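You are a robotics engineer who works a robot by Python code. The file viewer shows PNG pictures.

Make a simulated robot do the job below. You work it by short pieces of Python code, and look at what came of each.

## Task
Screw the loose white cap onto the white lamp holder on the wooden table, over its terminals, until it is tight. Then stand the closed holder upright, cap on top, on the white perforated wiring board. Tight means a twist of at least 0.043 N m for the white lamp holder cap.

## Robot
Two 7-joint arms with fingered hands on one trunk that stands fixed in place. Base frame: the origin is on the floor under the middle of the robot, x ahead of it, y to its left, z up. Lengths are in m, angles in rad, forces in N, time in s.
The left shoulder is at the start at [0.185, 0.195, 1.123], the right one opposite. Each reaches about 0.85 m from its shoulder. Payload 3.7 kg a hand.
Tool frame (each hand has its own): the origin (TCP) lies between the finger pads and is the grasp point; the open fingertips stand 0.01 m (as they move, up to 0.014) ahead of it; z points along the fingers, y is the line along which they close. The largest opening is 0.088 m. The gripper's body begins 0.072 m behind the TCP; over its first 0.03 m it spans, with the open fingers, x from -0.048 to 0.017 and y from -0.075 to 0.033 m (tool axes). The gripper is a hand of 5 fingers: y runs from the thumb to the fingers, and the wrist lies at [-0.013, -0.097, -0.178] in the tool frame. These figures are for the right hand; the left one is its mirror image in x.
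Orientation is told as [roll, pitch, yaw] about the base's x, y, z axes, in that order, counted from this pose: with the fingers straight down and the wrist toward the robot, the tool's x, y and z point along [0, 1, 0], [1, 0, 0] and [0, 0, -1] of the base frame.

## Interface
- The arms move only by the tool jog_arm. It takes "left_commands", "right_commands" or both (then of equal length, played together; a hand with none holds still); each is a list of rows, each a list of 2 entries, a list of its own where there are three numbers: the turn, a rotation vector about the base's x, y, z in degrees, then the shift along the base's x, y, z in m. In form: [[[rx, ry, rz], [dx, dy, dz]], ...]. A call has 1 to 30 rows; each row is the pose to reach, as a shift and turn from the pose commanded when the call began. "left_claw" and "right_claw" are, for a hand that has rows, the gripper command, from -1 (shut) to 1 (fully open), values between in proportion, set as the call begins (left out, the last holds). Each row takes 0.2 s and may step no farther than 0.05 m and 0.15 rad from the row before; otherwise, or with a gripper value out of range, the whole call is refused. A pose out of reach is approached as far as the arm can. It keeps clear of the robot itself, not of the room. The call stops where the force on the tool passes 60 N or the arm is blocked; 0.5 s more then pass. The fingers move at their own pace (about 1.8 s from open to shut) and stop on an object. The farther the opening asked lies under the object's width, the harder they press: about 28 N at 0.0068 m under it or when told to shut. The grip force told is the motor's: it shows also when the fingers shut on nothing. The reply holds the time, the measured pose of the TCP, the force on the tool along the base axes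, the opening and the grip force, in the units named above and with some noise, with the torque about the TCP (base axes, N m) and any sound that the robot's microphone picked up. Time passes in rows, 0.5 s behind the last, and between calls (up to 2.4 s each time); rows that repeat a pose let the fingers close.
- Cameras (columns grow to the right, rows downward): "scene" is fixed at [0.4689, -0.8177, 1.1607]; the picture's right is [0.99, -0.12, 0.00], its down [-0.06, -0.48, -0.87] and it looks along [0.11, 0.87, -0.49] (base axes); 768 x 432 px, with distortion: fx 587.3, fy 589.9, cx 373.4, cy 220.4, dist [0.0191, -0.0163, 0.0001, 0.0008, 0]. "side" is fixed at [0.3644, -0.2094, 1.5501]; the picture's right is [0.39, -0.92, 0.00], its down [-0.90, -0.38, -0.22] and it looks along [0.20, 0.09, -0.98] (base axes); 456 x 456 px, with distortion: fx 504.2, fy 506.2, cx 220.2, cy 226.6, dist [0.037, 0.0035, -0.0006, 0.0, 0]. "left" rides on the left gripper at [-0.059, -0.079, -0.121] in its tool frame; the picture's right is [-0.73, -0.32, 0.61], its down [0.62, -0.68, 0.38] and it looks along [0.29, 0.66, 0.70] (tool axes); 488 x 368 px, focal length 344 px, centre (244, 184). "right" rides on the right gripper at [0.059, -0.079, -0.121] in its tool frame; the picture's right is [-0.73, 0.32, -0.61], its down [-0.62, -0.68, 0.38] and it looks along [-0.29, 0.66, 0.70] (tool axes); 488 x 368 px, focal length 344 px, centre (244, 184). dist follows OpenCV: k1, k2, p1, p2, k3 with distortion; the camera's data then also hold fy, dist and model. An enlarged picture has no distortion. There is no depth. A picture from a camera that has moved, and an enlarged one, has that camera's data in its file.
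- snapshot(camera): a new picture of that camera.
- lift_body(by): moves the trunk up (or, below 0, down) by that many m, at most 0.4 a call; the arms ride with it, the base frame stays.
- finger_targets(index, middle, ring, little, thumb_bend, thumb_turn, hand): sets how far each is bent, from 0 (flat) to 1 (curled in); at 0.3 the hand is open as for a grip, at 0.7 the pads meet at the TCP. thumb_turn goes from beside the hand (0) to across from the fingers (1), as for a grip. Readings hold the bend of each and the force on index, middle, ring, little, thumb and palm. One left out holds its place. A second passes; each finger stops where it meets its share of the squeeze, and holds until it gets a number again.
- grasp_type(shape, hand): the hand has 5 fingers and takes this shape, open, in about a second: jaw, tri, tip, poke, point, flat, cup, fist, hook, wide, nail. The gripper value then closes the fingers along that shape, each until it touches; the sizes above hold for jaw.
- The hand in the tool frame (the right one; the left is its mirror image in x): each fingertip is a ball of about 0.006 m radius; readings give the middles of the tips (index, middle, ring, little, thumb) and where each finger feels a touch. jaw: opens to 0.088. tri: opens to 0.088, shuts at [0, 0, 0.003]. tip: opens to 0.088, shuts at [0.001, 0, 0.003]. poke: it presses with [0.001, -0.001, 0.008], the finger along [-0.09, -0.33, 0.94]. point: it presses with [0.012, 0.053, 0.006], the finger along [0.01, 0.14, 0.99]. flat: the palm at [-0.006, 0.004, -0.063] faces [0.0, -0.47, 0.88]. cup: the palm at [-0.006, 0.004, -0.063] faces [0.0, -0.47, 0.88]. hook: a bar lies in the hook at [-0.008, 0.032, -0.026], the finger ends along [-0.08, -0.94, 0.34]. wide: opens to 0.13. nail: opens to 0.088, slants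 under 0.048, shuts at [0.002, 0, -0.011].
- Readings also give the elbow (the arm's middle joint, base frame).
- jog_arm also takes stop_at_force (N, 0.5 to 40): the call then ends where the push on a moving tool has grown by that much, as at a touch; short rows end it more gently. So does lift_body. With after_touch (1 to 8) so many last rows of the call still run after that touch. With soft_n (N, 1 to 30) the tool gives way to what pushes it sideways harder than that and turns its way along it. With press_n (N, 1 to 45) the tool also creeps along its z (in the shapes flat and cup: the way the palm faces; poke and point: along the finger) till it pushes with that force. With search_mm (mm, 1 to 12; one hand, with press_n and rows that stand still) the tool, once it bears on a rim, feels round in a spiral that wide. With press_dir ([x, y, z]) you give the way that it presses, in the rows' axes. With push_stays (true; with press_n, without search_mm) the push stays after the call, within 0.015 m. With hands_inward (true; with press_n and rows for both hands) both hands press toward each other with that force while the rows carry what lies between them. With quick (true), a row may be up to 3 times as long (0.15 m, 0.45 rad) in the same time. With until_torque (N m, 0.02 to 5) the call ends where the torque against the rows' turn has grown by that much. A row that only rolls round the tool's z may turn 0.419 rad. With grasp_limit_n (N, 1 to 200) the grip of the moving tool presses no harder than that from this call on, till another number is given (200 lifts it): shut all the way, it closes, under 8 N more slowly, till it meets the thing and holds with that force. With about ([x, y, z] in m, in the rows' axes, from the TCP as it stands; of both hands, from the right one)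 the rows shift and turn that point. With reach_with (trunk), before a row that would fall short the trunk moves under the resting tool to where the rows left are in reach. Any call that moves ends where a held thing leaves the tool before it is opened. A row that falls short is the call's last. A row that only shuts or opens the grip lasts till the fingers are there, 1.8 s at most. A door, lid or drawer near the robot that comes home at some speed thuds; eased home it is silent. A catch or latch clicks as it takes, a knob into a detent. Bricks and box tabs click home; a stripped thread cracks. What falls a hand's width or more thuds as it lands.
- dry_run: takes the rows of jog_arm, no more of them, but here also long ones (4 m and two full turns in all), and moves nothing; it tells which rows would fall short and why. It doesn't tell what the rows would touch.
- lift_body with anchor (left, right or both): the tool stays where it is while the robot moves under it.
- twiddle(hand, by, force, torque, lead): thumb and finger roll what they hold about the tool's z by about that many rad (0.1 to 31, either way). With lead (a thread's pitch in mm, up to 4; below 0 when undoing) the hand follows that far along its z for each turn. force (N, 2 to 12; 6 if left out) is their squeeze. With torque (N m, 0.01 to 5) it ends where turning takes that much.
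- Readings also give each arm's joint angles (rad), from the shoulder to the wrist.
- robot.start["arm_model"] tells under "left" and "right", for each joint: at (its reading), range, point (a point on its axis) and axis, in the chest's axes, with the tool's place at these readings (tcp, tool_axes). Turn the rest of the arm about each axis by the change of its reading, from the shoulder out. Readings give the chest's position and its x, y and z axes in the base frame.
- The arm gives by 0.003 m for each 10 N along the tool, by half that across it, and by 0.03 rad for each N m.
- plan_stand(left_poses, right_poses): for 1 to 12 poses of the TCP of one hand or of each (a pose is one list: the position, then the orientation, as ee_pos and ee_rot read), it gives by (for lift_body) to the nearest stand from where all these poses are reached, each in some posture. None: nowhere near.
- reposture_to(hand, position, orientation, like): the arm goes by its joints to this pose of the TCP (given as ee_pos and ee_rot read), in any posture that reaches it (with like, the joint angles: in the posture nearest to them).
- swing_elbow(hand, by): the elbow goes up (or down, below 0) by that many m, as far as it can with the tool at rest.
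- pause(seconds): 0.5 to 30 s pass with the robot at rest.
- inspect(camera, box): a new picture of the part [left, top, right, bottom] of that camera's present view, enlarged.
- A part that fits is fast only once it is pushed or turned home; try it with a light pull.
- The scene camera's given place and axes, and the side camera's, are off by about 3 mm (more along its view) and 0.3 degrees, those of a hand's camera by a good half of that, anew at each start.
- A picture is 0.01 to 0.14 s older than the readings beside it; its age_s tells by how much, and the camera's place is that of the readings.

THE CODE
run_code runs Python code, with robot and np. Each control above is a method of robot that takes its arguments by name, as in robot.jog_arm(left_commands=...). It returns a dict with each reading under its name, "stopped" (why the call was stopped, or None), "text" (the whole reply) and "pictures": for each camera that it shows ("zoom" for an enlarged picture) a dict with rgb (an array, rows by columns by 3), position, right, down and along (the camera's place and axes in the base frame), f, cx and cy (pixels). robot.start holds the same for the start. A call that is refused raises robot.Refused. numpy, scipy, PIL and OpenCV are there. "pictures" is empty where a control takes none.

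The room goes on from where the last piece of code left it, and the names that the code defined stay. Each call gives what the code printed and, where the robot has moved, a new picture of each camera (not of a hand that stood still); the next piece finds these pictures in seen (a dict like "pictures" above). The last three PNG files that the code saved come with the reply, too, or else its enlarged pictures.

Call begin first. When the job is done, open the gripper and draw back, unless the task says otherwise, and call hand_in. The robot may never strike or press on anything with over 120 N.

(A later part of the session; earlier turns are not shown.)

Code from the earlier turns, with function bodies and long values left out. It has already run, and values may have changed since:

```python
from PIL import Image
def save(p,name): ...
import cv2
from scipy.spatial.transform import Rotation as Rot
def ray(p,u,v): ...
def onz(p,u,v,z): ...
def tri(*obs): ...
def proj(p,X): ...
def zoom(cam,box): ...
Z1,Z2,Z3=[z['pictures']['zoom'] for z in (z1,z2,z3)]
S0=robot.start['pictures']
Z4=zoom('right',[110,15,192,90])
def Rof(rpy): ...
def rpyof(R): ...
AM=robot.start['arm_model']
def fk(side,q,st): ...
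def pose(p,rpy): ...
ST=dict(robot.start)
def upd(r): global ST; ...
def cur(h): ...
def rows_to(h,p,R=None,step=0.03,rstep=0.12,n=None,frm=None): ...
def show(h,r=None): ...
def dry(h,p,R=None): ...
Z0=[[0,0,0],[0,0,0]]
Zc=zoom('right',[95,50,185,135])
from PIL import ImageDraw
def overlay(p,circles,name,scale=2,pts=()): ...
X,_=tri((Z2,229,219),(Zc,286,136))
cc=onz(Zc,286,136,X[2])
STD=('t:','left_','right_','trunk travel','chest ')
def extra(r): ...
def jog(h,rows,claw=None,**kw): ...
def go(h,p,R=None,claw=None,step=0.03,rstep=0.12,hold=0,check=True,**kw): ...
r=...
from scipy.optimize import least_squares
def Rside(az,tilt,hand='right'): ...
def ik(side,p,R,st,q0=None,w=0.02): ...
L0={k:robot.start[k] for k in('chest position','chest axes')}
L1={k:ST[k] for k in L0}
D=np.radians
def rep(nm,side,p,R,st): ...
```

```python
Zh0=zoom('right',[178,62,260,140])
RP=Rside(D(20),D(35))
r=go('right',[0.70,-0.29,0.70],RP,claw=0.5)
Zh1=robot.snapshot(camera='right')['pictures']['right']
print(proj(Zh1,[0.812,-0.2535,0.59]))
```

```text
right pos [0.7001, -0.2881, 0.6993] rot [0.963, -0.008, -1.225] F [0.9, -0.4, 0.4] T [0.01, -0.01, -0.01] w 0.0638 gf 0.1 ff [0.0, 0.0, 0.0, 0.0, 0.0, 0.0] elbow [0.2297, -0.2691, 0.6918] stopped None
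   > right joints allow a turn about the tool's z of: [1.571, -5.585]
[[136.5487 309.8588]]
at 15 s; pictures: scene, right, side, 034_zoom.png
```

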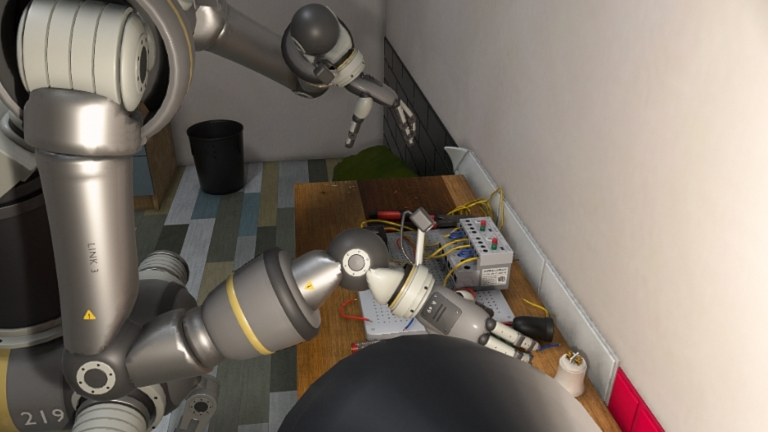

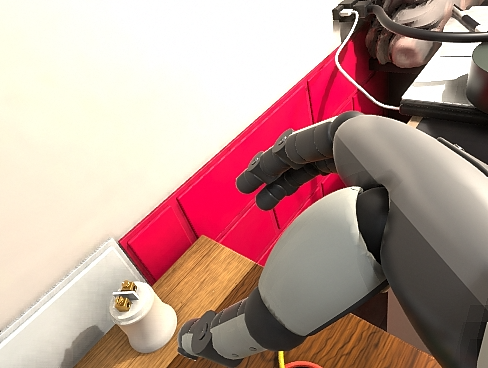

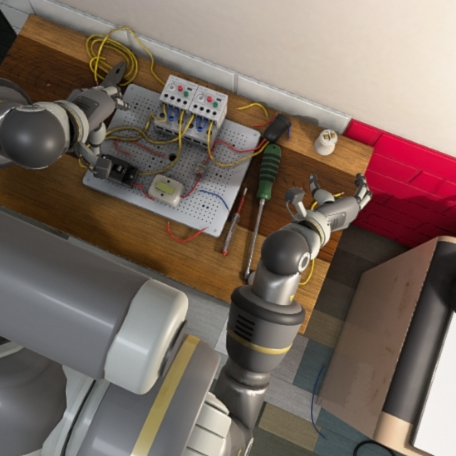

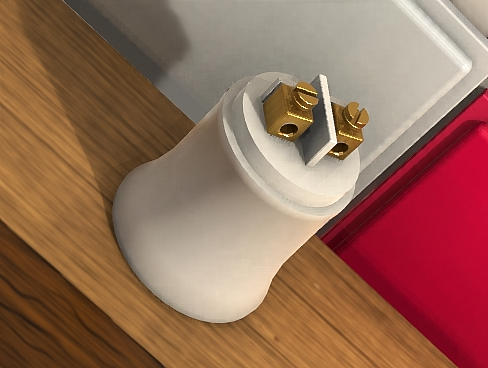

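```python
Zh1=zoom('right',[90,268,196,358])
H=np.array([0.812,-0.2535,0.586])
r=go('right',H-0.065*RP[:,2]+[0,0,0.005],RP)
p=robot.snapshot(camera='right')['pictures']['right']
uv=proj(p,[0.812,-0.2535,0.595])[0];print(uv)
Zh2=zoom('right',[uv[0]-80,uv[1]-60,uv[0]+80,uv[1]+60])
```

```text
right pos [0.7591, -0.2702, 0.6286] rot [0.96, 0.002, -1.222] F [-0.2, 0.2, 0.5] T [0.02, 0.03, -0.01] w 0.0638 gf 0.1 ff [0.0, 0.1, 0.1, 0.0, 0.0, 0.0] elbow [0.2775, -0.2633, 0.6908] stopped None
   > right joints allow a turn about the tool's z of: [2.618, -5.585]
[167.0104 273.7028]
at 16 s; pictures: scene, right, side, 039_zoom.png, 043_zoom.png
```

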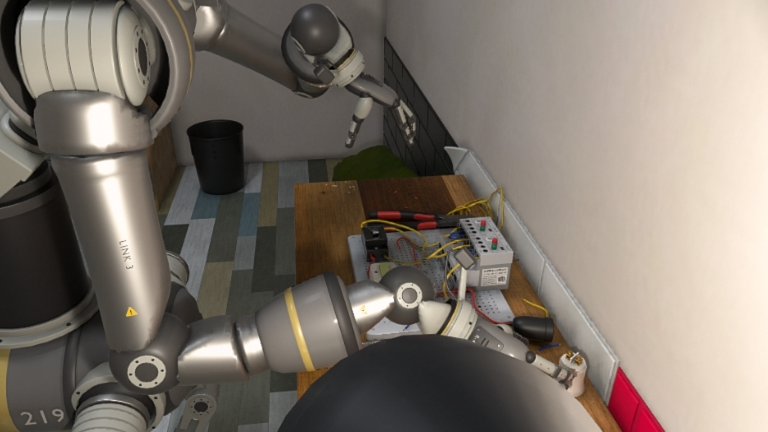

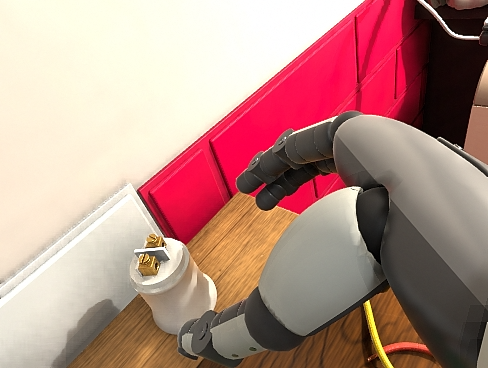

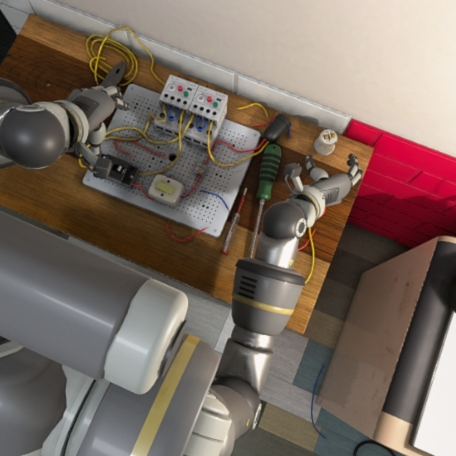

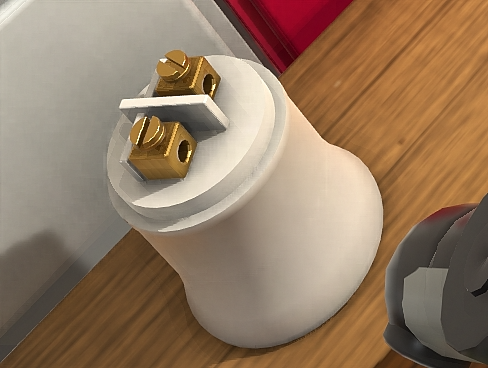

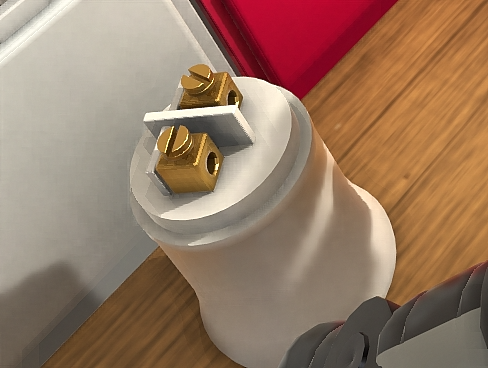

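```python
s1,e1=tri((Zh0,306,93),(Zh1,147,130),(Zh2,175,139),(Z4,257,102));s2,e2=tri((Zh0,356,113),(Zh1,173,63),(Zh2,200,77),(Z4,301,120))
print(s1,e1,s2,e2,(s1+s2)/2)
hc=(s1+s2)/2
for nm,p in (('o1.png',Zh0),('o2.png',Zh1),('o3.png',Zh2)):
    overlay(p,[((hc[0],hc[1],0.609),0.0157,'red'),((hc[0],hc[1],0.6045),0.0175,'green'),((hc[0],hc[1],0.566),0.0205,'blue')],nm,pts=[(s1,'red'),(s2,'red')])
```

```text
[ 0.8042 -0.2474  0.6222] [0.0013, 0.0022, 0.0011, 0.0005] [ 0.8126 -0.2586  0.6214] [0.0015, 0.0022, 0.0006, 0.0009] [ 0.8084 -0.253   0.6218]
at 16 s; pictures: o1.png, o2.png, o3.png
```

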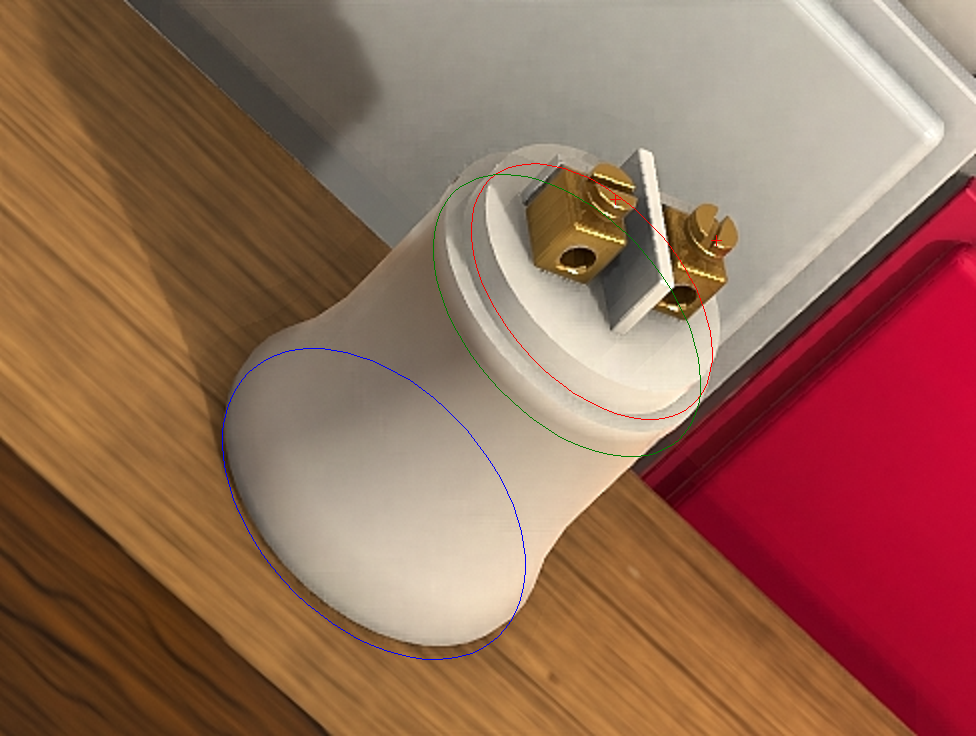

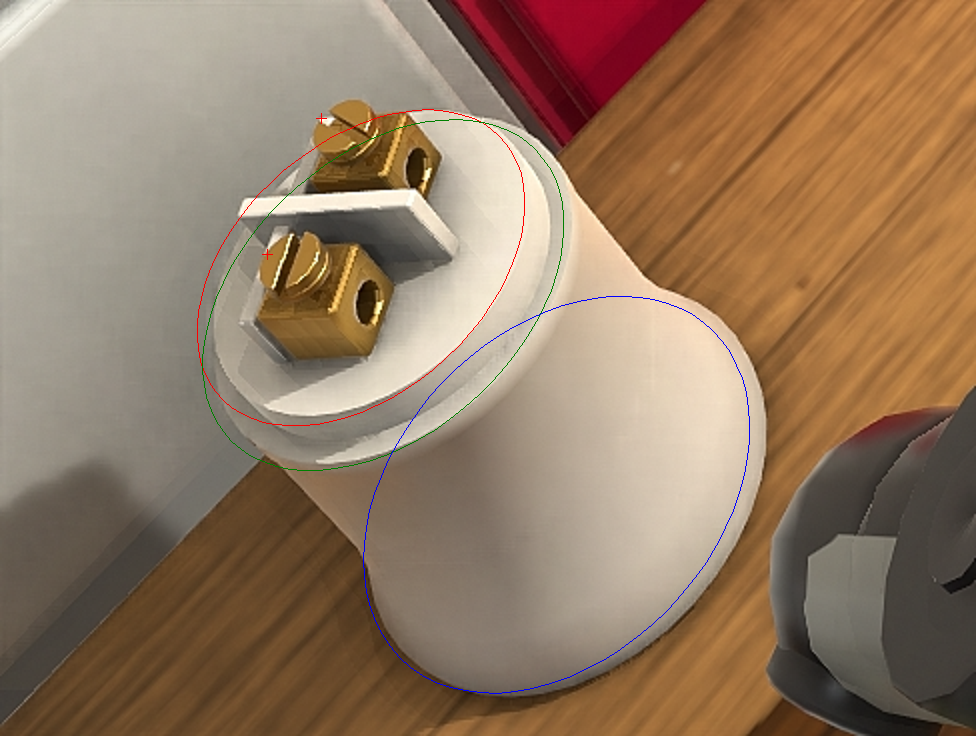

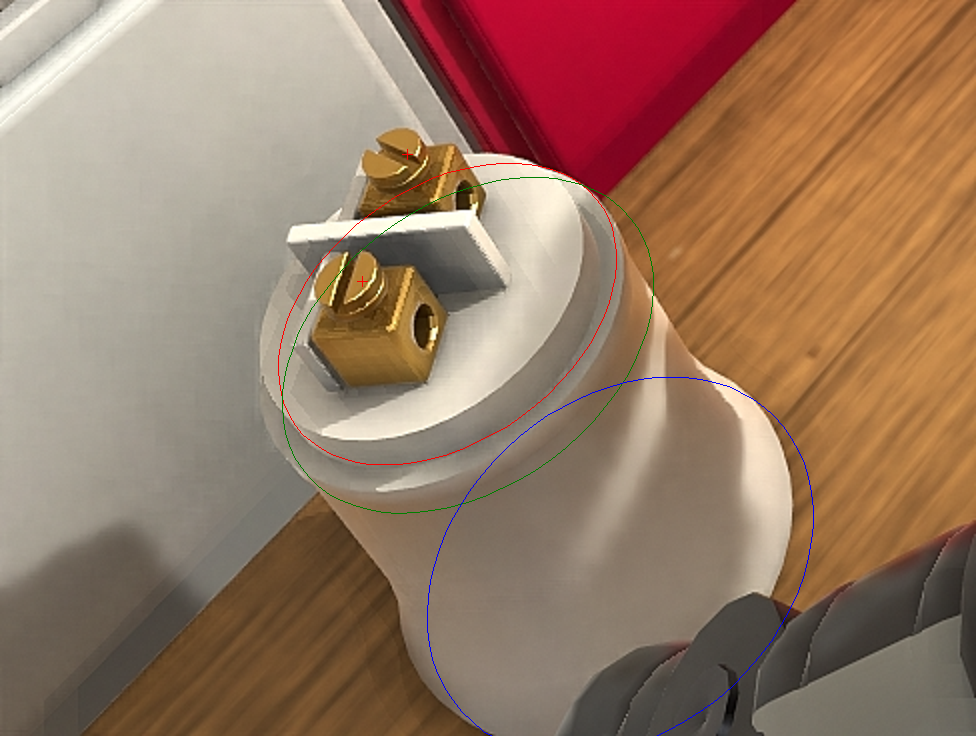

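```python
r=upd(robot.pause(seconds=1));show('right',r);print(r['chest position'],r['trunk travel left (down, up)'])
Zh3=zoom('right',[87,213,247,333])
for p in (Zh1,Zh2,Zh3):print(p['position'],p['along'],p['f'],p['cx'],p['cy'],p['age_s'])
overlay(Zh3,[((hc[0],hc[1],0.609),0.0157,'red'),((hc[0],hc[1],0.6045),0.0175,'green'),((hc[0],hc[1],0.566),0.0205,'blue')],'o1.png',pts=[(s1,'red'),(s2,'red')])
```

```text
right pos [0.7588, -0.2704, 0.6286] rot [0.96, 0.002, -1.222] F [0.1, -0.1, 0.6] T [-0.01, 0.01, -0.02] w 0.0638 gf 0.0 ff [0.1, 0.0, 0.1, 0.0, 0.0, 0.1] elbow [0.2775, -0.2633, 0.6908] stopped None
[0.2461, 0.0002, 1.0318] [-0.047, 0.368]
[ 0.6113 -0.2353  0.8135] [ 0.6045 -0.4861 -0.6311] 1407.4 657.0 -343.5 0.024
[ 0.6745 -0.2187  0.7464] [ 0.6043 -0.4783 -0.6372] 1049.8 478.9 -87.4 0.026
[ 0.6743 -0.2189  0.7465] [ 0.6034 -0.4783 -0.638 ] 1049.8 478.9 -87.4 0.029
at 17 s; pictures: scene, side, o1.png
```

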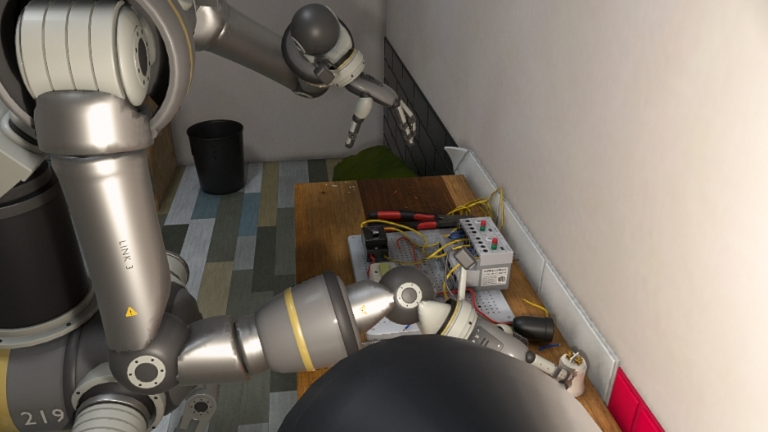

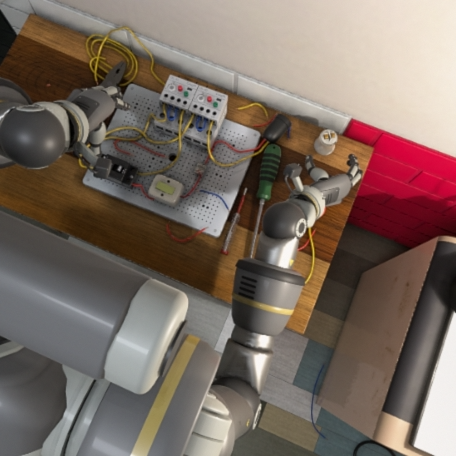

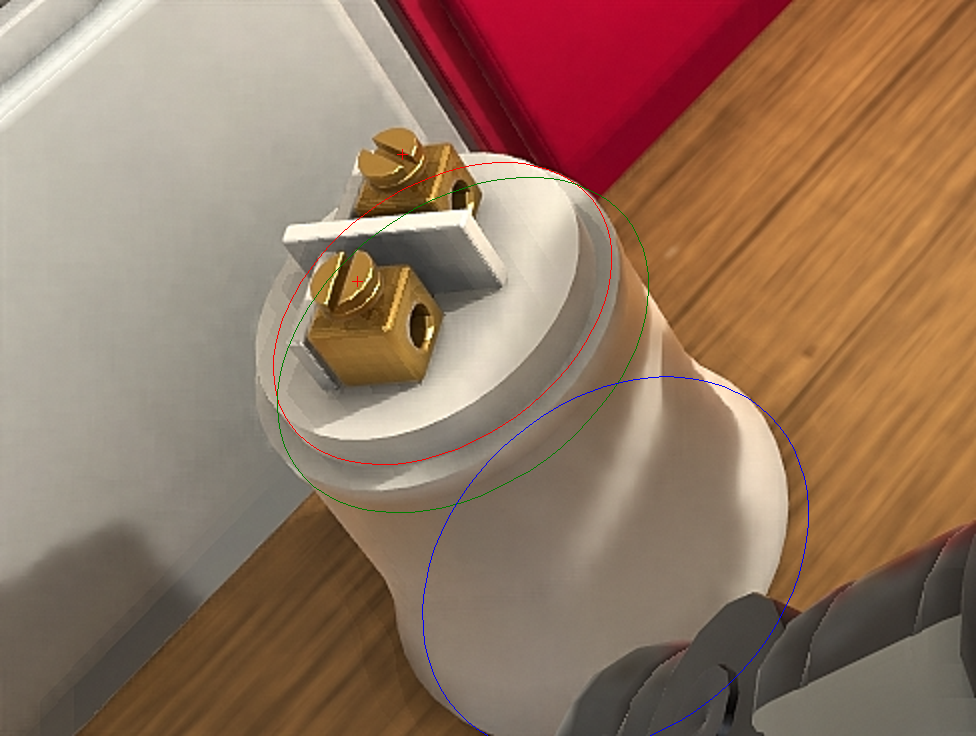

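```python
H=np.array([0.8105,-0.2535,0.5885])
T=H-0.003*RP[:,2]
r=go('right',T-0.025*RP[:,2],RP,step=0.015,hold=2)
r=go('right',T,RP,step=0.005,hold=2,stop_at_force=5)
print(T)
za=zoom('side',[285,105,375,195]);zb=zoom('scene',[510,320,638,410]);zc=zoom('right',[120,130,340,368])
```

```text
right pos [0.7914, -0.2623, 0.6051] rot [0.96, 0.002, -1.222] F [-0.3, 0.2, -0.4] T [0.07, 0.03, -0.02] w 0.0638 gf 0.1 ff [0.0, 0.0, 0.0, 0.1, 0.0, 0.0] elbow [0.3084, -0.265, 0.6936] stopped None
   > right joints allow a turn about the tool's z of: [3.84, -5.585]
right pos [0.8069, -0.2551, 0.5888] rot [0.96, 0.002, -1.222] F [-0.3, 0.6, 0.2] T [-0.01, 0.06, 0.01] w 0.0638 gf 0.1 ff [0.0, 0.1, 0.1, 0.0, 0.1, 0.0] elbow [0.33, -0.266, 0.6977] stopped None
   > right joints allow a turn about the tool's z of: [3.84, -0.698]
[ 0.8082 -0.2543  0.5902]
at 20 s; pictures: scene, right, side, 052_zoom.png, 053_zoom.png, 054_zoom.png
```

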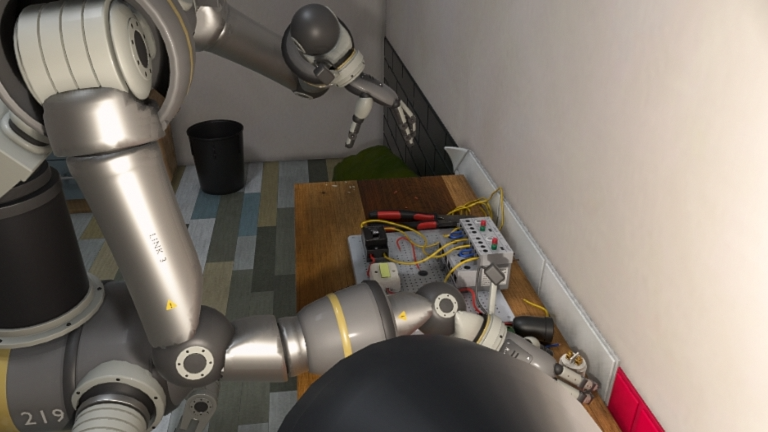

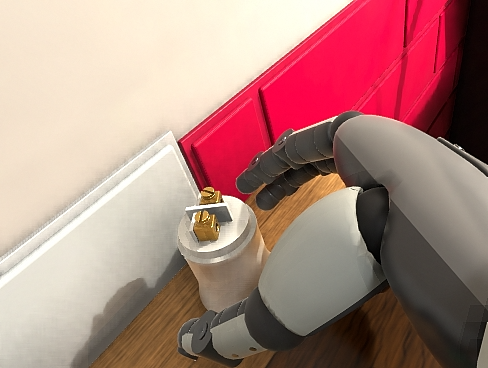

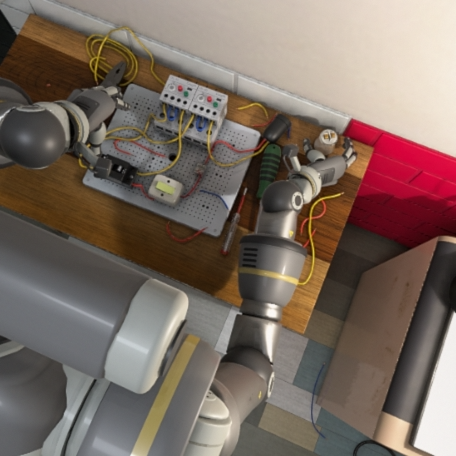

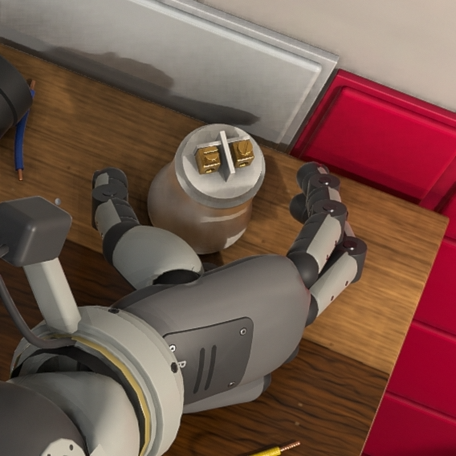

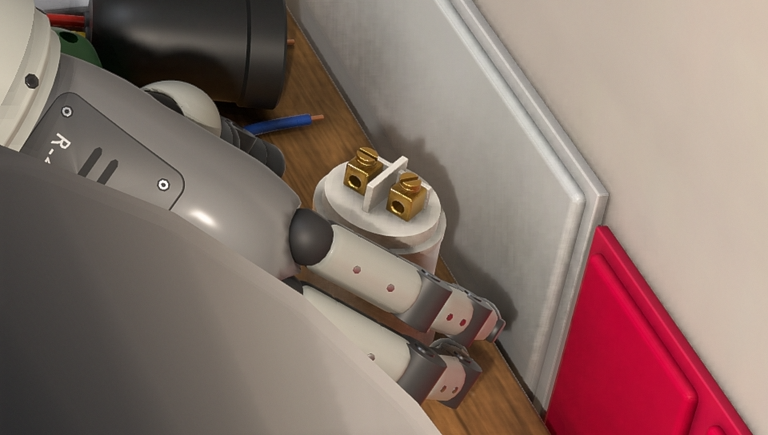

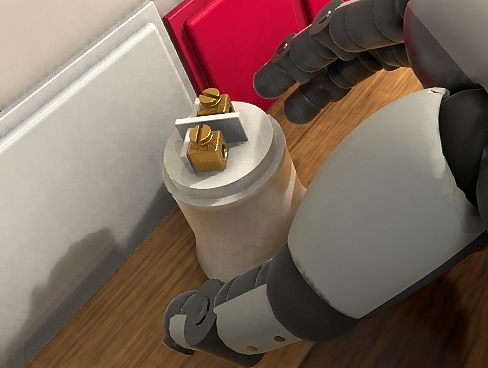

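```python
def tips(h):
    p,R=cur(h);return p+np.array(ST[h+'_fingertips'])@R.T
tp=tips('right');print(tp)
overlay(za,[((0.8117,-0.2533,0.587),0.0178,'green')]+[(t,0.006,'red') for t in tp[[0,1,4]]],'o1.png',pts=[((0.8117,-0.2533,0.587),'green')])
overlay(zc,[((0.8105,-0.2535,0.611),0.0157,'green')]+[(t,0.006,'red') for t in tp[[0,1,4]]],'o2.png',pts=[(t,'red') for t in tp[[0,1,4]]])
print(tri((zc,202,133),(Zh0,306,93),(Zh3,173,139)),tri((zc,210,96),(Zh0,356,113),(Zh3,198,77)))
```

```text
[[ 0.8261 -0.2899  0.5926]
 [ 0.8181 -0.2924  0.5812]
 [ 0.7587 -0.2668  0.5985]
 [ 0.7484 -0.2691  0.5941]
 [ 0.7947 -0.2167  0.5876]]
(array([ 0.8048, -0.2465,  0.6224]), [0.0007, 0.0003, 0.0006]) (array([ 0.813 , -0.2575,  0.6214]), [0.0007, 0.0005, 0.0007])
at 20 s; pictures: o1.png, o2.png
```

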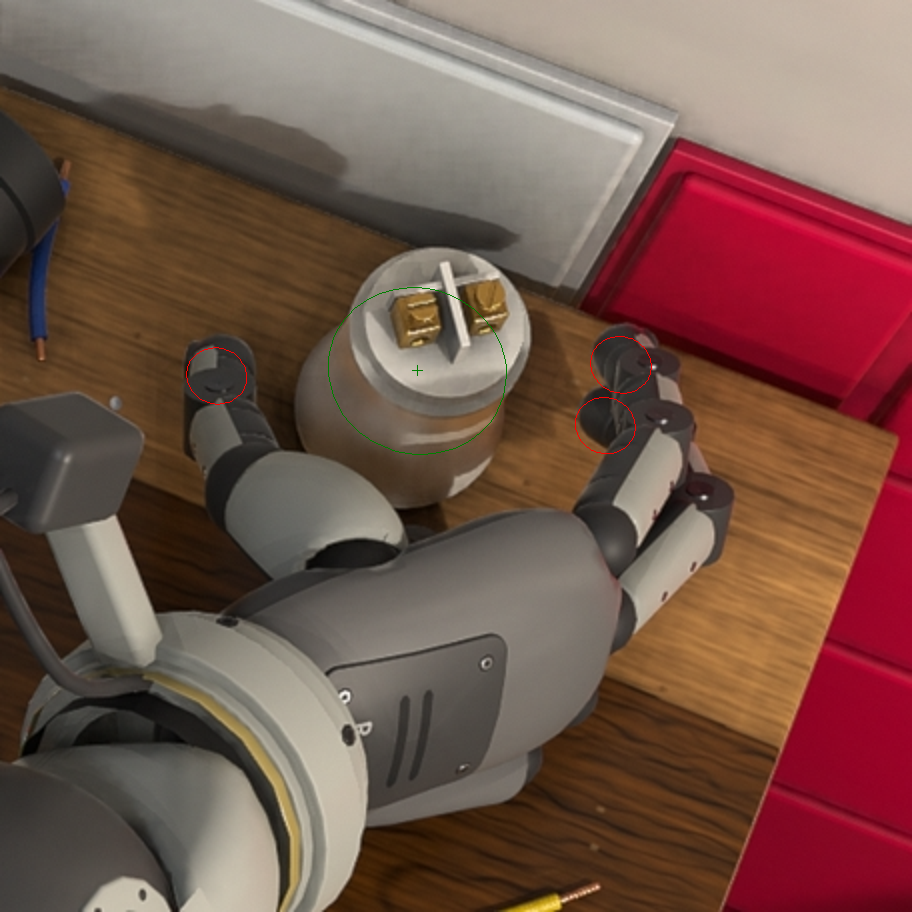

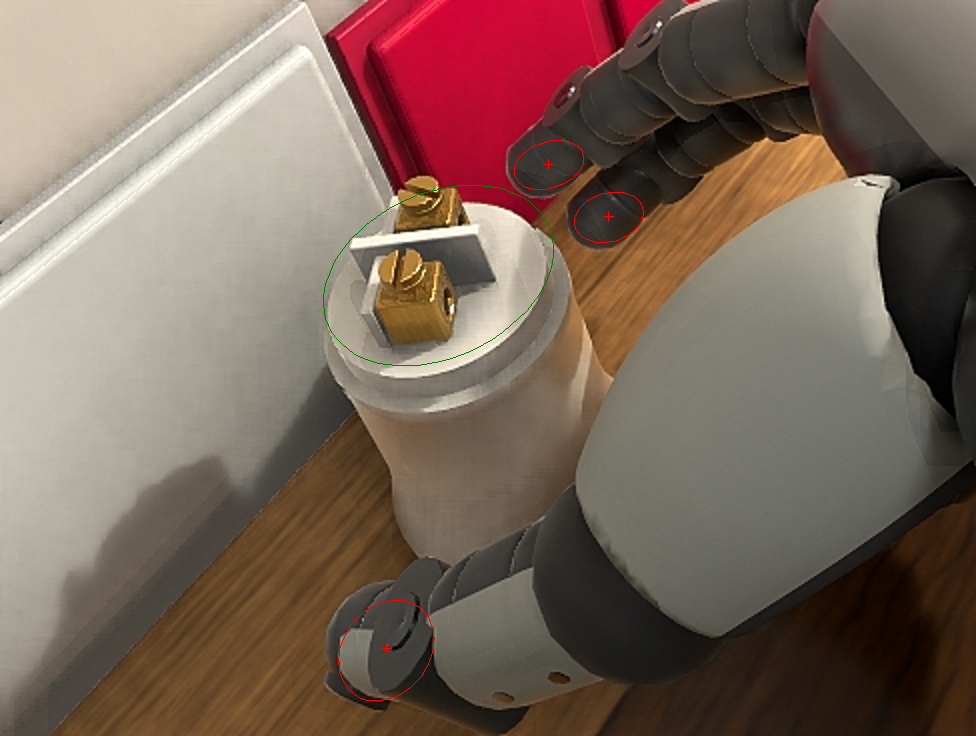

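```python
r=jog('right',[[[0,0,0],[0.0012,0.0012,0]]]*3)
r=jog('right',[Z0]*6,claw=-0.05,grasp_limit_n=6)
r=jog('right',[Z0]*8,claw=-1,grasp_limit_n=12)
print(r['right_fingertips'],[ (k,v) for k,v in r.items() if 'touch' in k])
za=zoom('side',[285,105,375,195]);zb=zoom('scene',[510,320,638,410]);zc=zoom('right',[120,130,340,368])
```

```text
right pos [0.8105, -0.2542, 0.588] rot [0.96, 0.002, -1.222] F [0.2, -0.3, -0.2] T [0.01, -0.01, -0.01] w 0.0638 gf 0.0 ff [0.0, 0.0, 0.0, 0.0, 0.2, 0.0] elbow [0.3284, -0.2627, 0.6963] stopped None
   > right joints allow a turn about the tool's z of: [3.84, -0.698]
right pos [0.8105, -0.2542, 0.588] rot [0.96, 0.002, -1.222] F [0.3, -1.1, -0.2] T [0.0, -0.01, 0.04] w 0.0418 gf 0.0 ff [0.1, 0.0, 0.0, 0.1, 0.0, 0.0] elbow [0.3284, -0.2627, 0.6963] stopped None
   > right joints allow a turn about the tool's z of: [3.84, -0.698]
right pos [0.8105, -0.2543, 0.5882] rot [0.96, 0.002, -1.222] F [-0.4, 0.2, 1.2] T [-0.01, -0.03, 0.0] w 0.0295 gf 12.6 ff [5.5, 5.8, 0.1, 0.0, 10.9, 0.0] elbow [0.3284, -0.2627, 0.6963] stopped None
   > right joints allow a turn about the tool's z of: [3.84, -0.698]
[[0.0061, 0.0202, 0.0034], [-0.0088, 0.0205, 0.0033], [-0.0207, -0.0048, -0.054], [-0.0308, -0.0052, -0.059], [0.0, -0.0222, 0.0014]] [('right_touch', [[0.0065, 0.0162, 0.0033], [-0.0081, 0.0159, 0.0033], None, None, [0.0002, -0.0183, 0.0021]])]
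at 25 s; pictures: scene, right, side, 059_zoom.png, 060_zoom.png, 061_zoom.png
```

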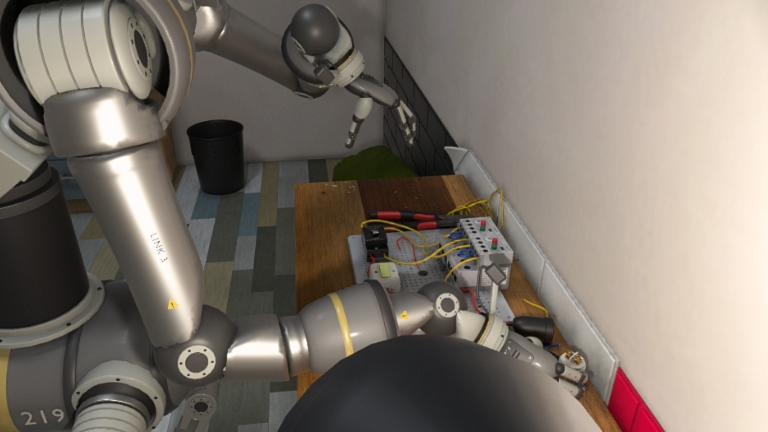

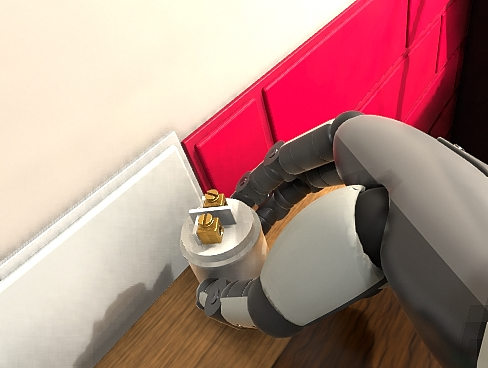

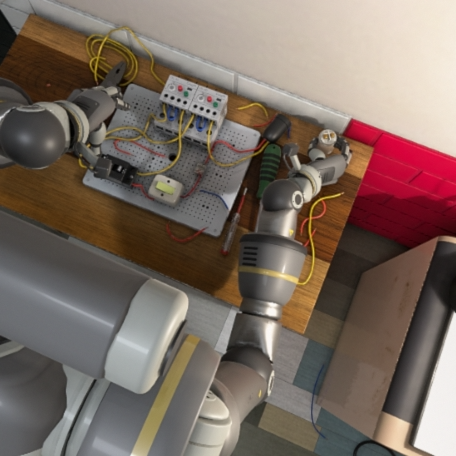

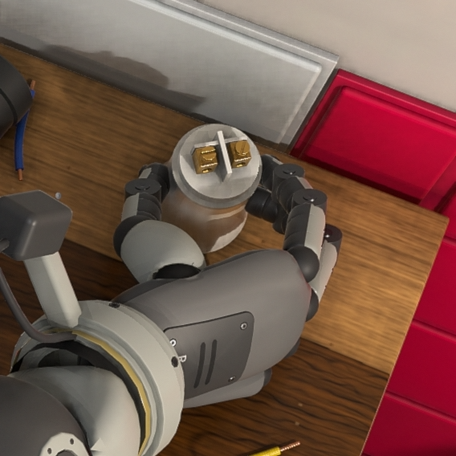

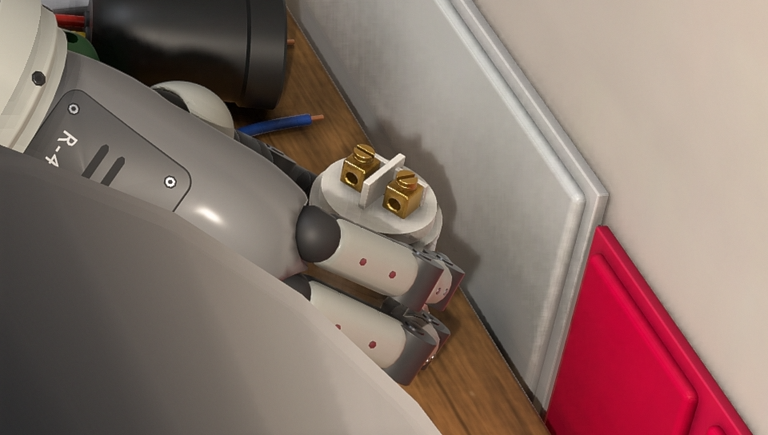

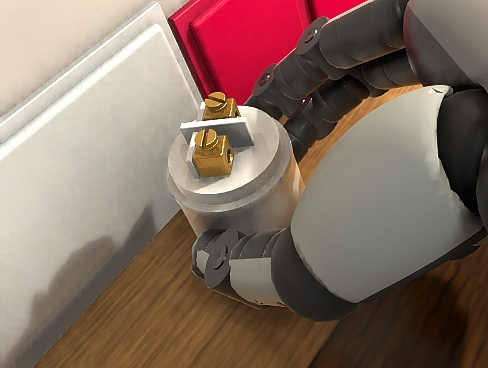

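```python
ZG=zc; PG=cur('right')
p,R=cur('right')
r=go('right',p+[-0.005,0,0.03],None,step=0.008)
r=go('right',[0.72,-0.28,0.68],None,step=0.02,hold=2)
zc=zoom('right',[120,130,340,368])
```

```text
right pos [0.804, -0.2536, 0.6185] rot [0.957, 0.002, -1.223] F [1.0, 0.4, -0.1] T [0.0, -0.02, 0.01] w 0.0295 gf 12.2 ff [5.4, 5.6, 0.0, 0.0, 10.9, 0.0] elbow [0.3199, -0.2724, 0.6979] stopped None
   > right joints allow a turn about the tool's z of: [3.84, -0.873]
right pos [0.7209, -0.2804, 0.6793] rot [0.957, 0.002, -1.223] F [-0.5, -0.1, -1.6] T [0.05, 0.01, 0.01] w 0.0293 gf 11.8 ff [5.6, 5.6, 0.0, 0.0, 11.2, 0.1] elbow [0.2524, -0.3181, 0.7049] stopped None
   > right joints allow a turn about the tool's z of: [1.92, -5.585]
at 28 s; pictures: scene, right, side, 067_zoom.png
```

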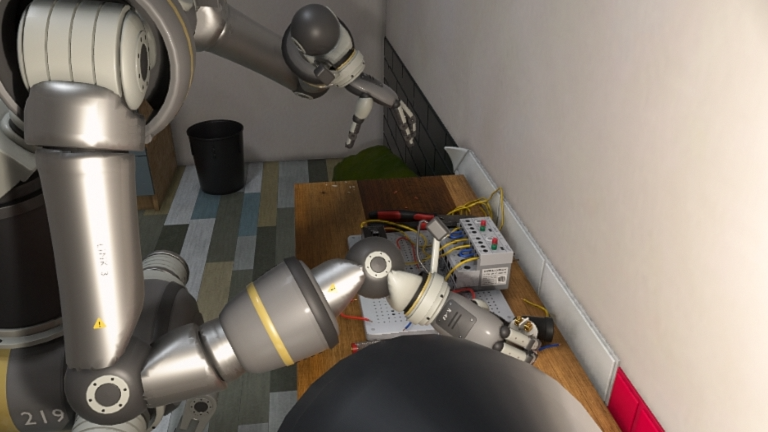

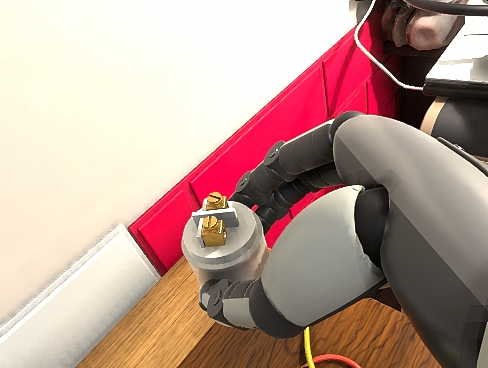

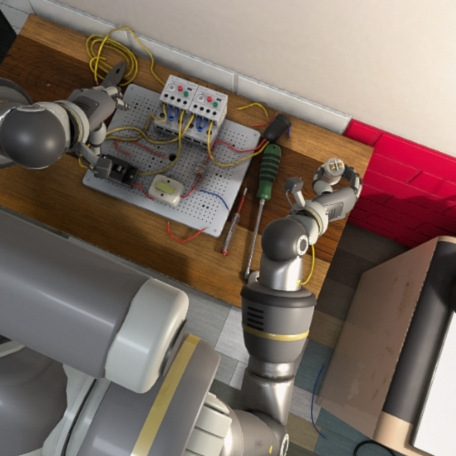

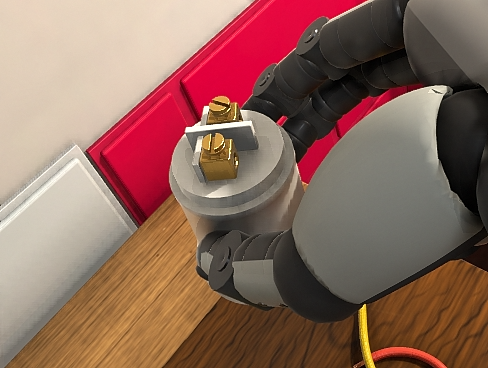

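```python
r=upd(robot.lift_body(by=0.1));show('right',r);show('left',r);extra(r);print(r['chest position'],r['chest axes'])
# top-down map from the first side picture
def ortho(p,z,x0,x1,y0,y1,res=0.0005,name='map.png',grid=0.05):
    xs=np.arange(x1,x0,-res);ys=np.arange(y1,y0,-res)
    X,Y=np.meshgrid(xs,ys,indexing='ij')
    uv=proj(p,np.stack([X.ravel(),Y.ravel(),np.full(X.size,z)],1)).reshape(*X.shape,2).astype(np.float32)
    im=cv2.remap(p['rgb'].astype(np.uint8),uv[...,0]-0.5,uv[...,1]-0.5,cv2.INTER_CUBIC)
    im=Image.fromarray(im);d=ImageDraw.Draw(im)
    for x in np.arange(np.ceil(x0/grid)*grid,x1,grid):
        v=(x1-x)/res;d.line([(0,v),(im.size[0],v)],fill=(0,255,255));d.text((2,v),'%.2f'%x,fill='cyan')
    for y in np.arange(np.ceil(y0/grid)*grid,y1,grid):
        u=(y1-y)/res;d.line([(u,0),(u,im.size[1])],fill=(0,255,255));d.text((u+2,2),'%.2f'%y,fill='cyan')
    im.save(name)
ortho(S0['side'],0.565,0.42,0.87,-0.37,0.25,res=0.0006)
```

```text
right pos [0.7209, -0.2794, 0.7762] rot [0.953, -0.003, -1.218] F [1.0, -0.9, -1.0] T [-0.02, 0.01, -0.02] w 0.0286 gf 12.3 ff [5.9, 4.8, 0.0, 0.0, 10.8, 0.1] elbow [0.2548, -0.1536, 0.8016] stopped None
left pos [0.5938, 0.0771, 0.9004] rot [-0.001, 0.005, 0.0] F [-0.3, 0.3, 0.6] T [-0.01, -0.02, 0.02] w 0.0877 gf 0.1 ff [0.0, 0.0, 0.0, 0.1, 0.0, 0.0] elbow [0.3994, 0.3238, 0.9011] stopped None
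[0.1682, -0.0003, 1.1327] [[0.8877, 0.0001, -0.4604], [-0.0001, 1.0, 0.0002], [0.4604, -0.0001, 0.8877]]
at 29 s; pictures: scene, right, left, side, map.png
```

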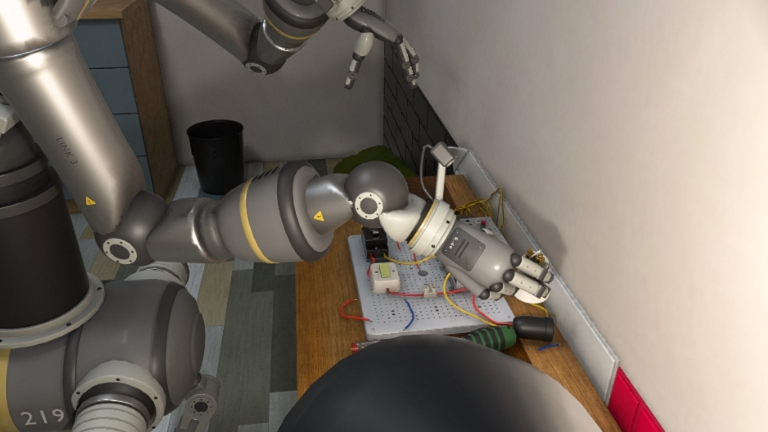

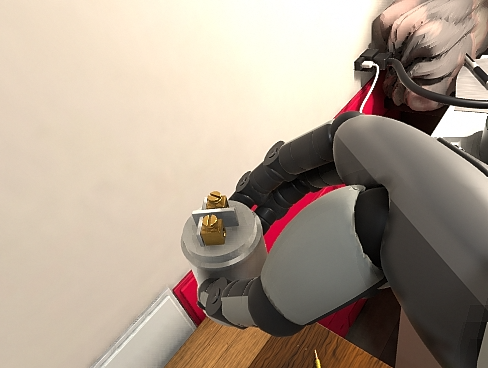

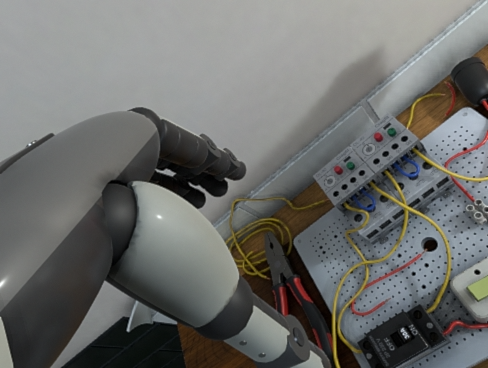

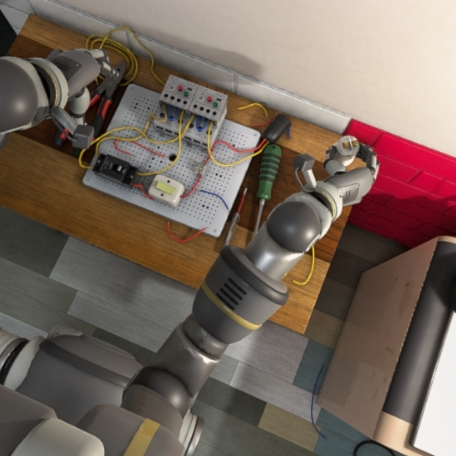

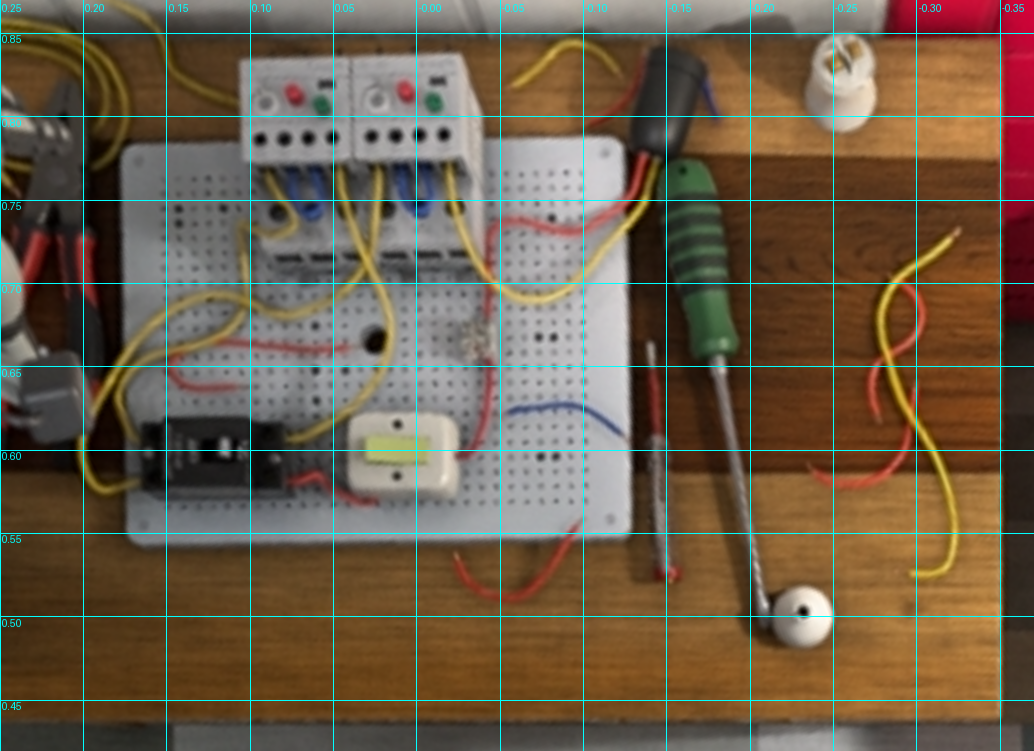

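```python
pg,Rg=PG
def tl(*o):
    X,e=tri(*o);X=X-np.array([0.002,0,0]);return (Rg.T@(X-pg)).round(4),e
print('idx MCP',tl((za,305,264),(zb,317,234)))
print('idx PIP',tl((za,306,202),(zb,425,280)))
print('mid PIP',tl((za,328,240),(zb,408,355)))
print('idx DIP',tl((za,290,178),(ZG,268,92)))
print('th IP',tl((za,143,193),(ZG,224,268)))
print('th MCP',tl((za,133,235),(ZG,295,280)))
print('th base',tl((za,162,252),(ZG,375,205)))
print('plate screw',tl((za,244,326),(zb,170,182)))
print('plate screw2',tl((za,173,344),(zb,74,109)))
z5=zoom('scene',[380,130,580,330]);z6=zoom('side',[265,120,395,250])
```

```text
idx MCP (array([ 0.0108,  0.0242, -0.0719]), [0.0011, 0.0011])
idx PIP (array([ 0.0101,  0.0312, -0.0273]), [0.0007, 0.0007])
mid PIP (array([-0.0062,  0.0419, -0.0305]), [0.0021, 0.0021])
idx DIP (array([ 0.0068,  0.0292, -0.004 ]), [0.0, 0.0])
th IP (array([-0.0013, -0.0282, -0.007 ]), [0.0003, 0.0003])
th MCP (array([-0.0031, -0.0343, -0.0348]), [0.0002, 0.0002])
th base (array([ 0.0052, -0.0274, -0.0605]), [0.0012, 0.0012])
plate screw (array([ 0.0019, -0.0007, -0.1014]), [0.0011, 0.0011])
plate screw2 (array([ 0.0019, -0.0282, -0.1146]), [0.0008, 0.0008])
at 29 s; pictures: 071_zoom.png, 072_zoom.png
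```

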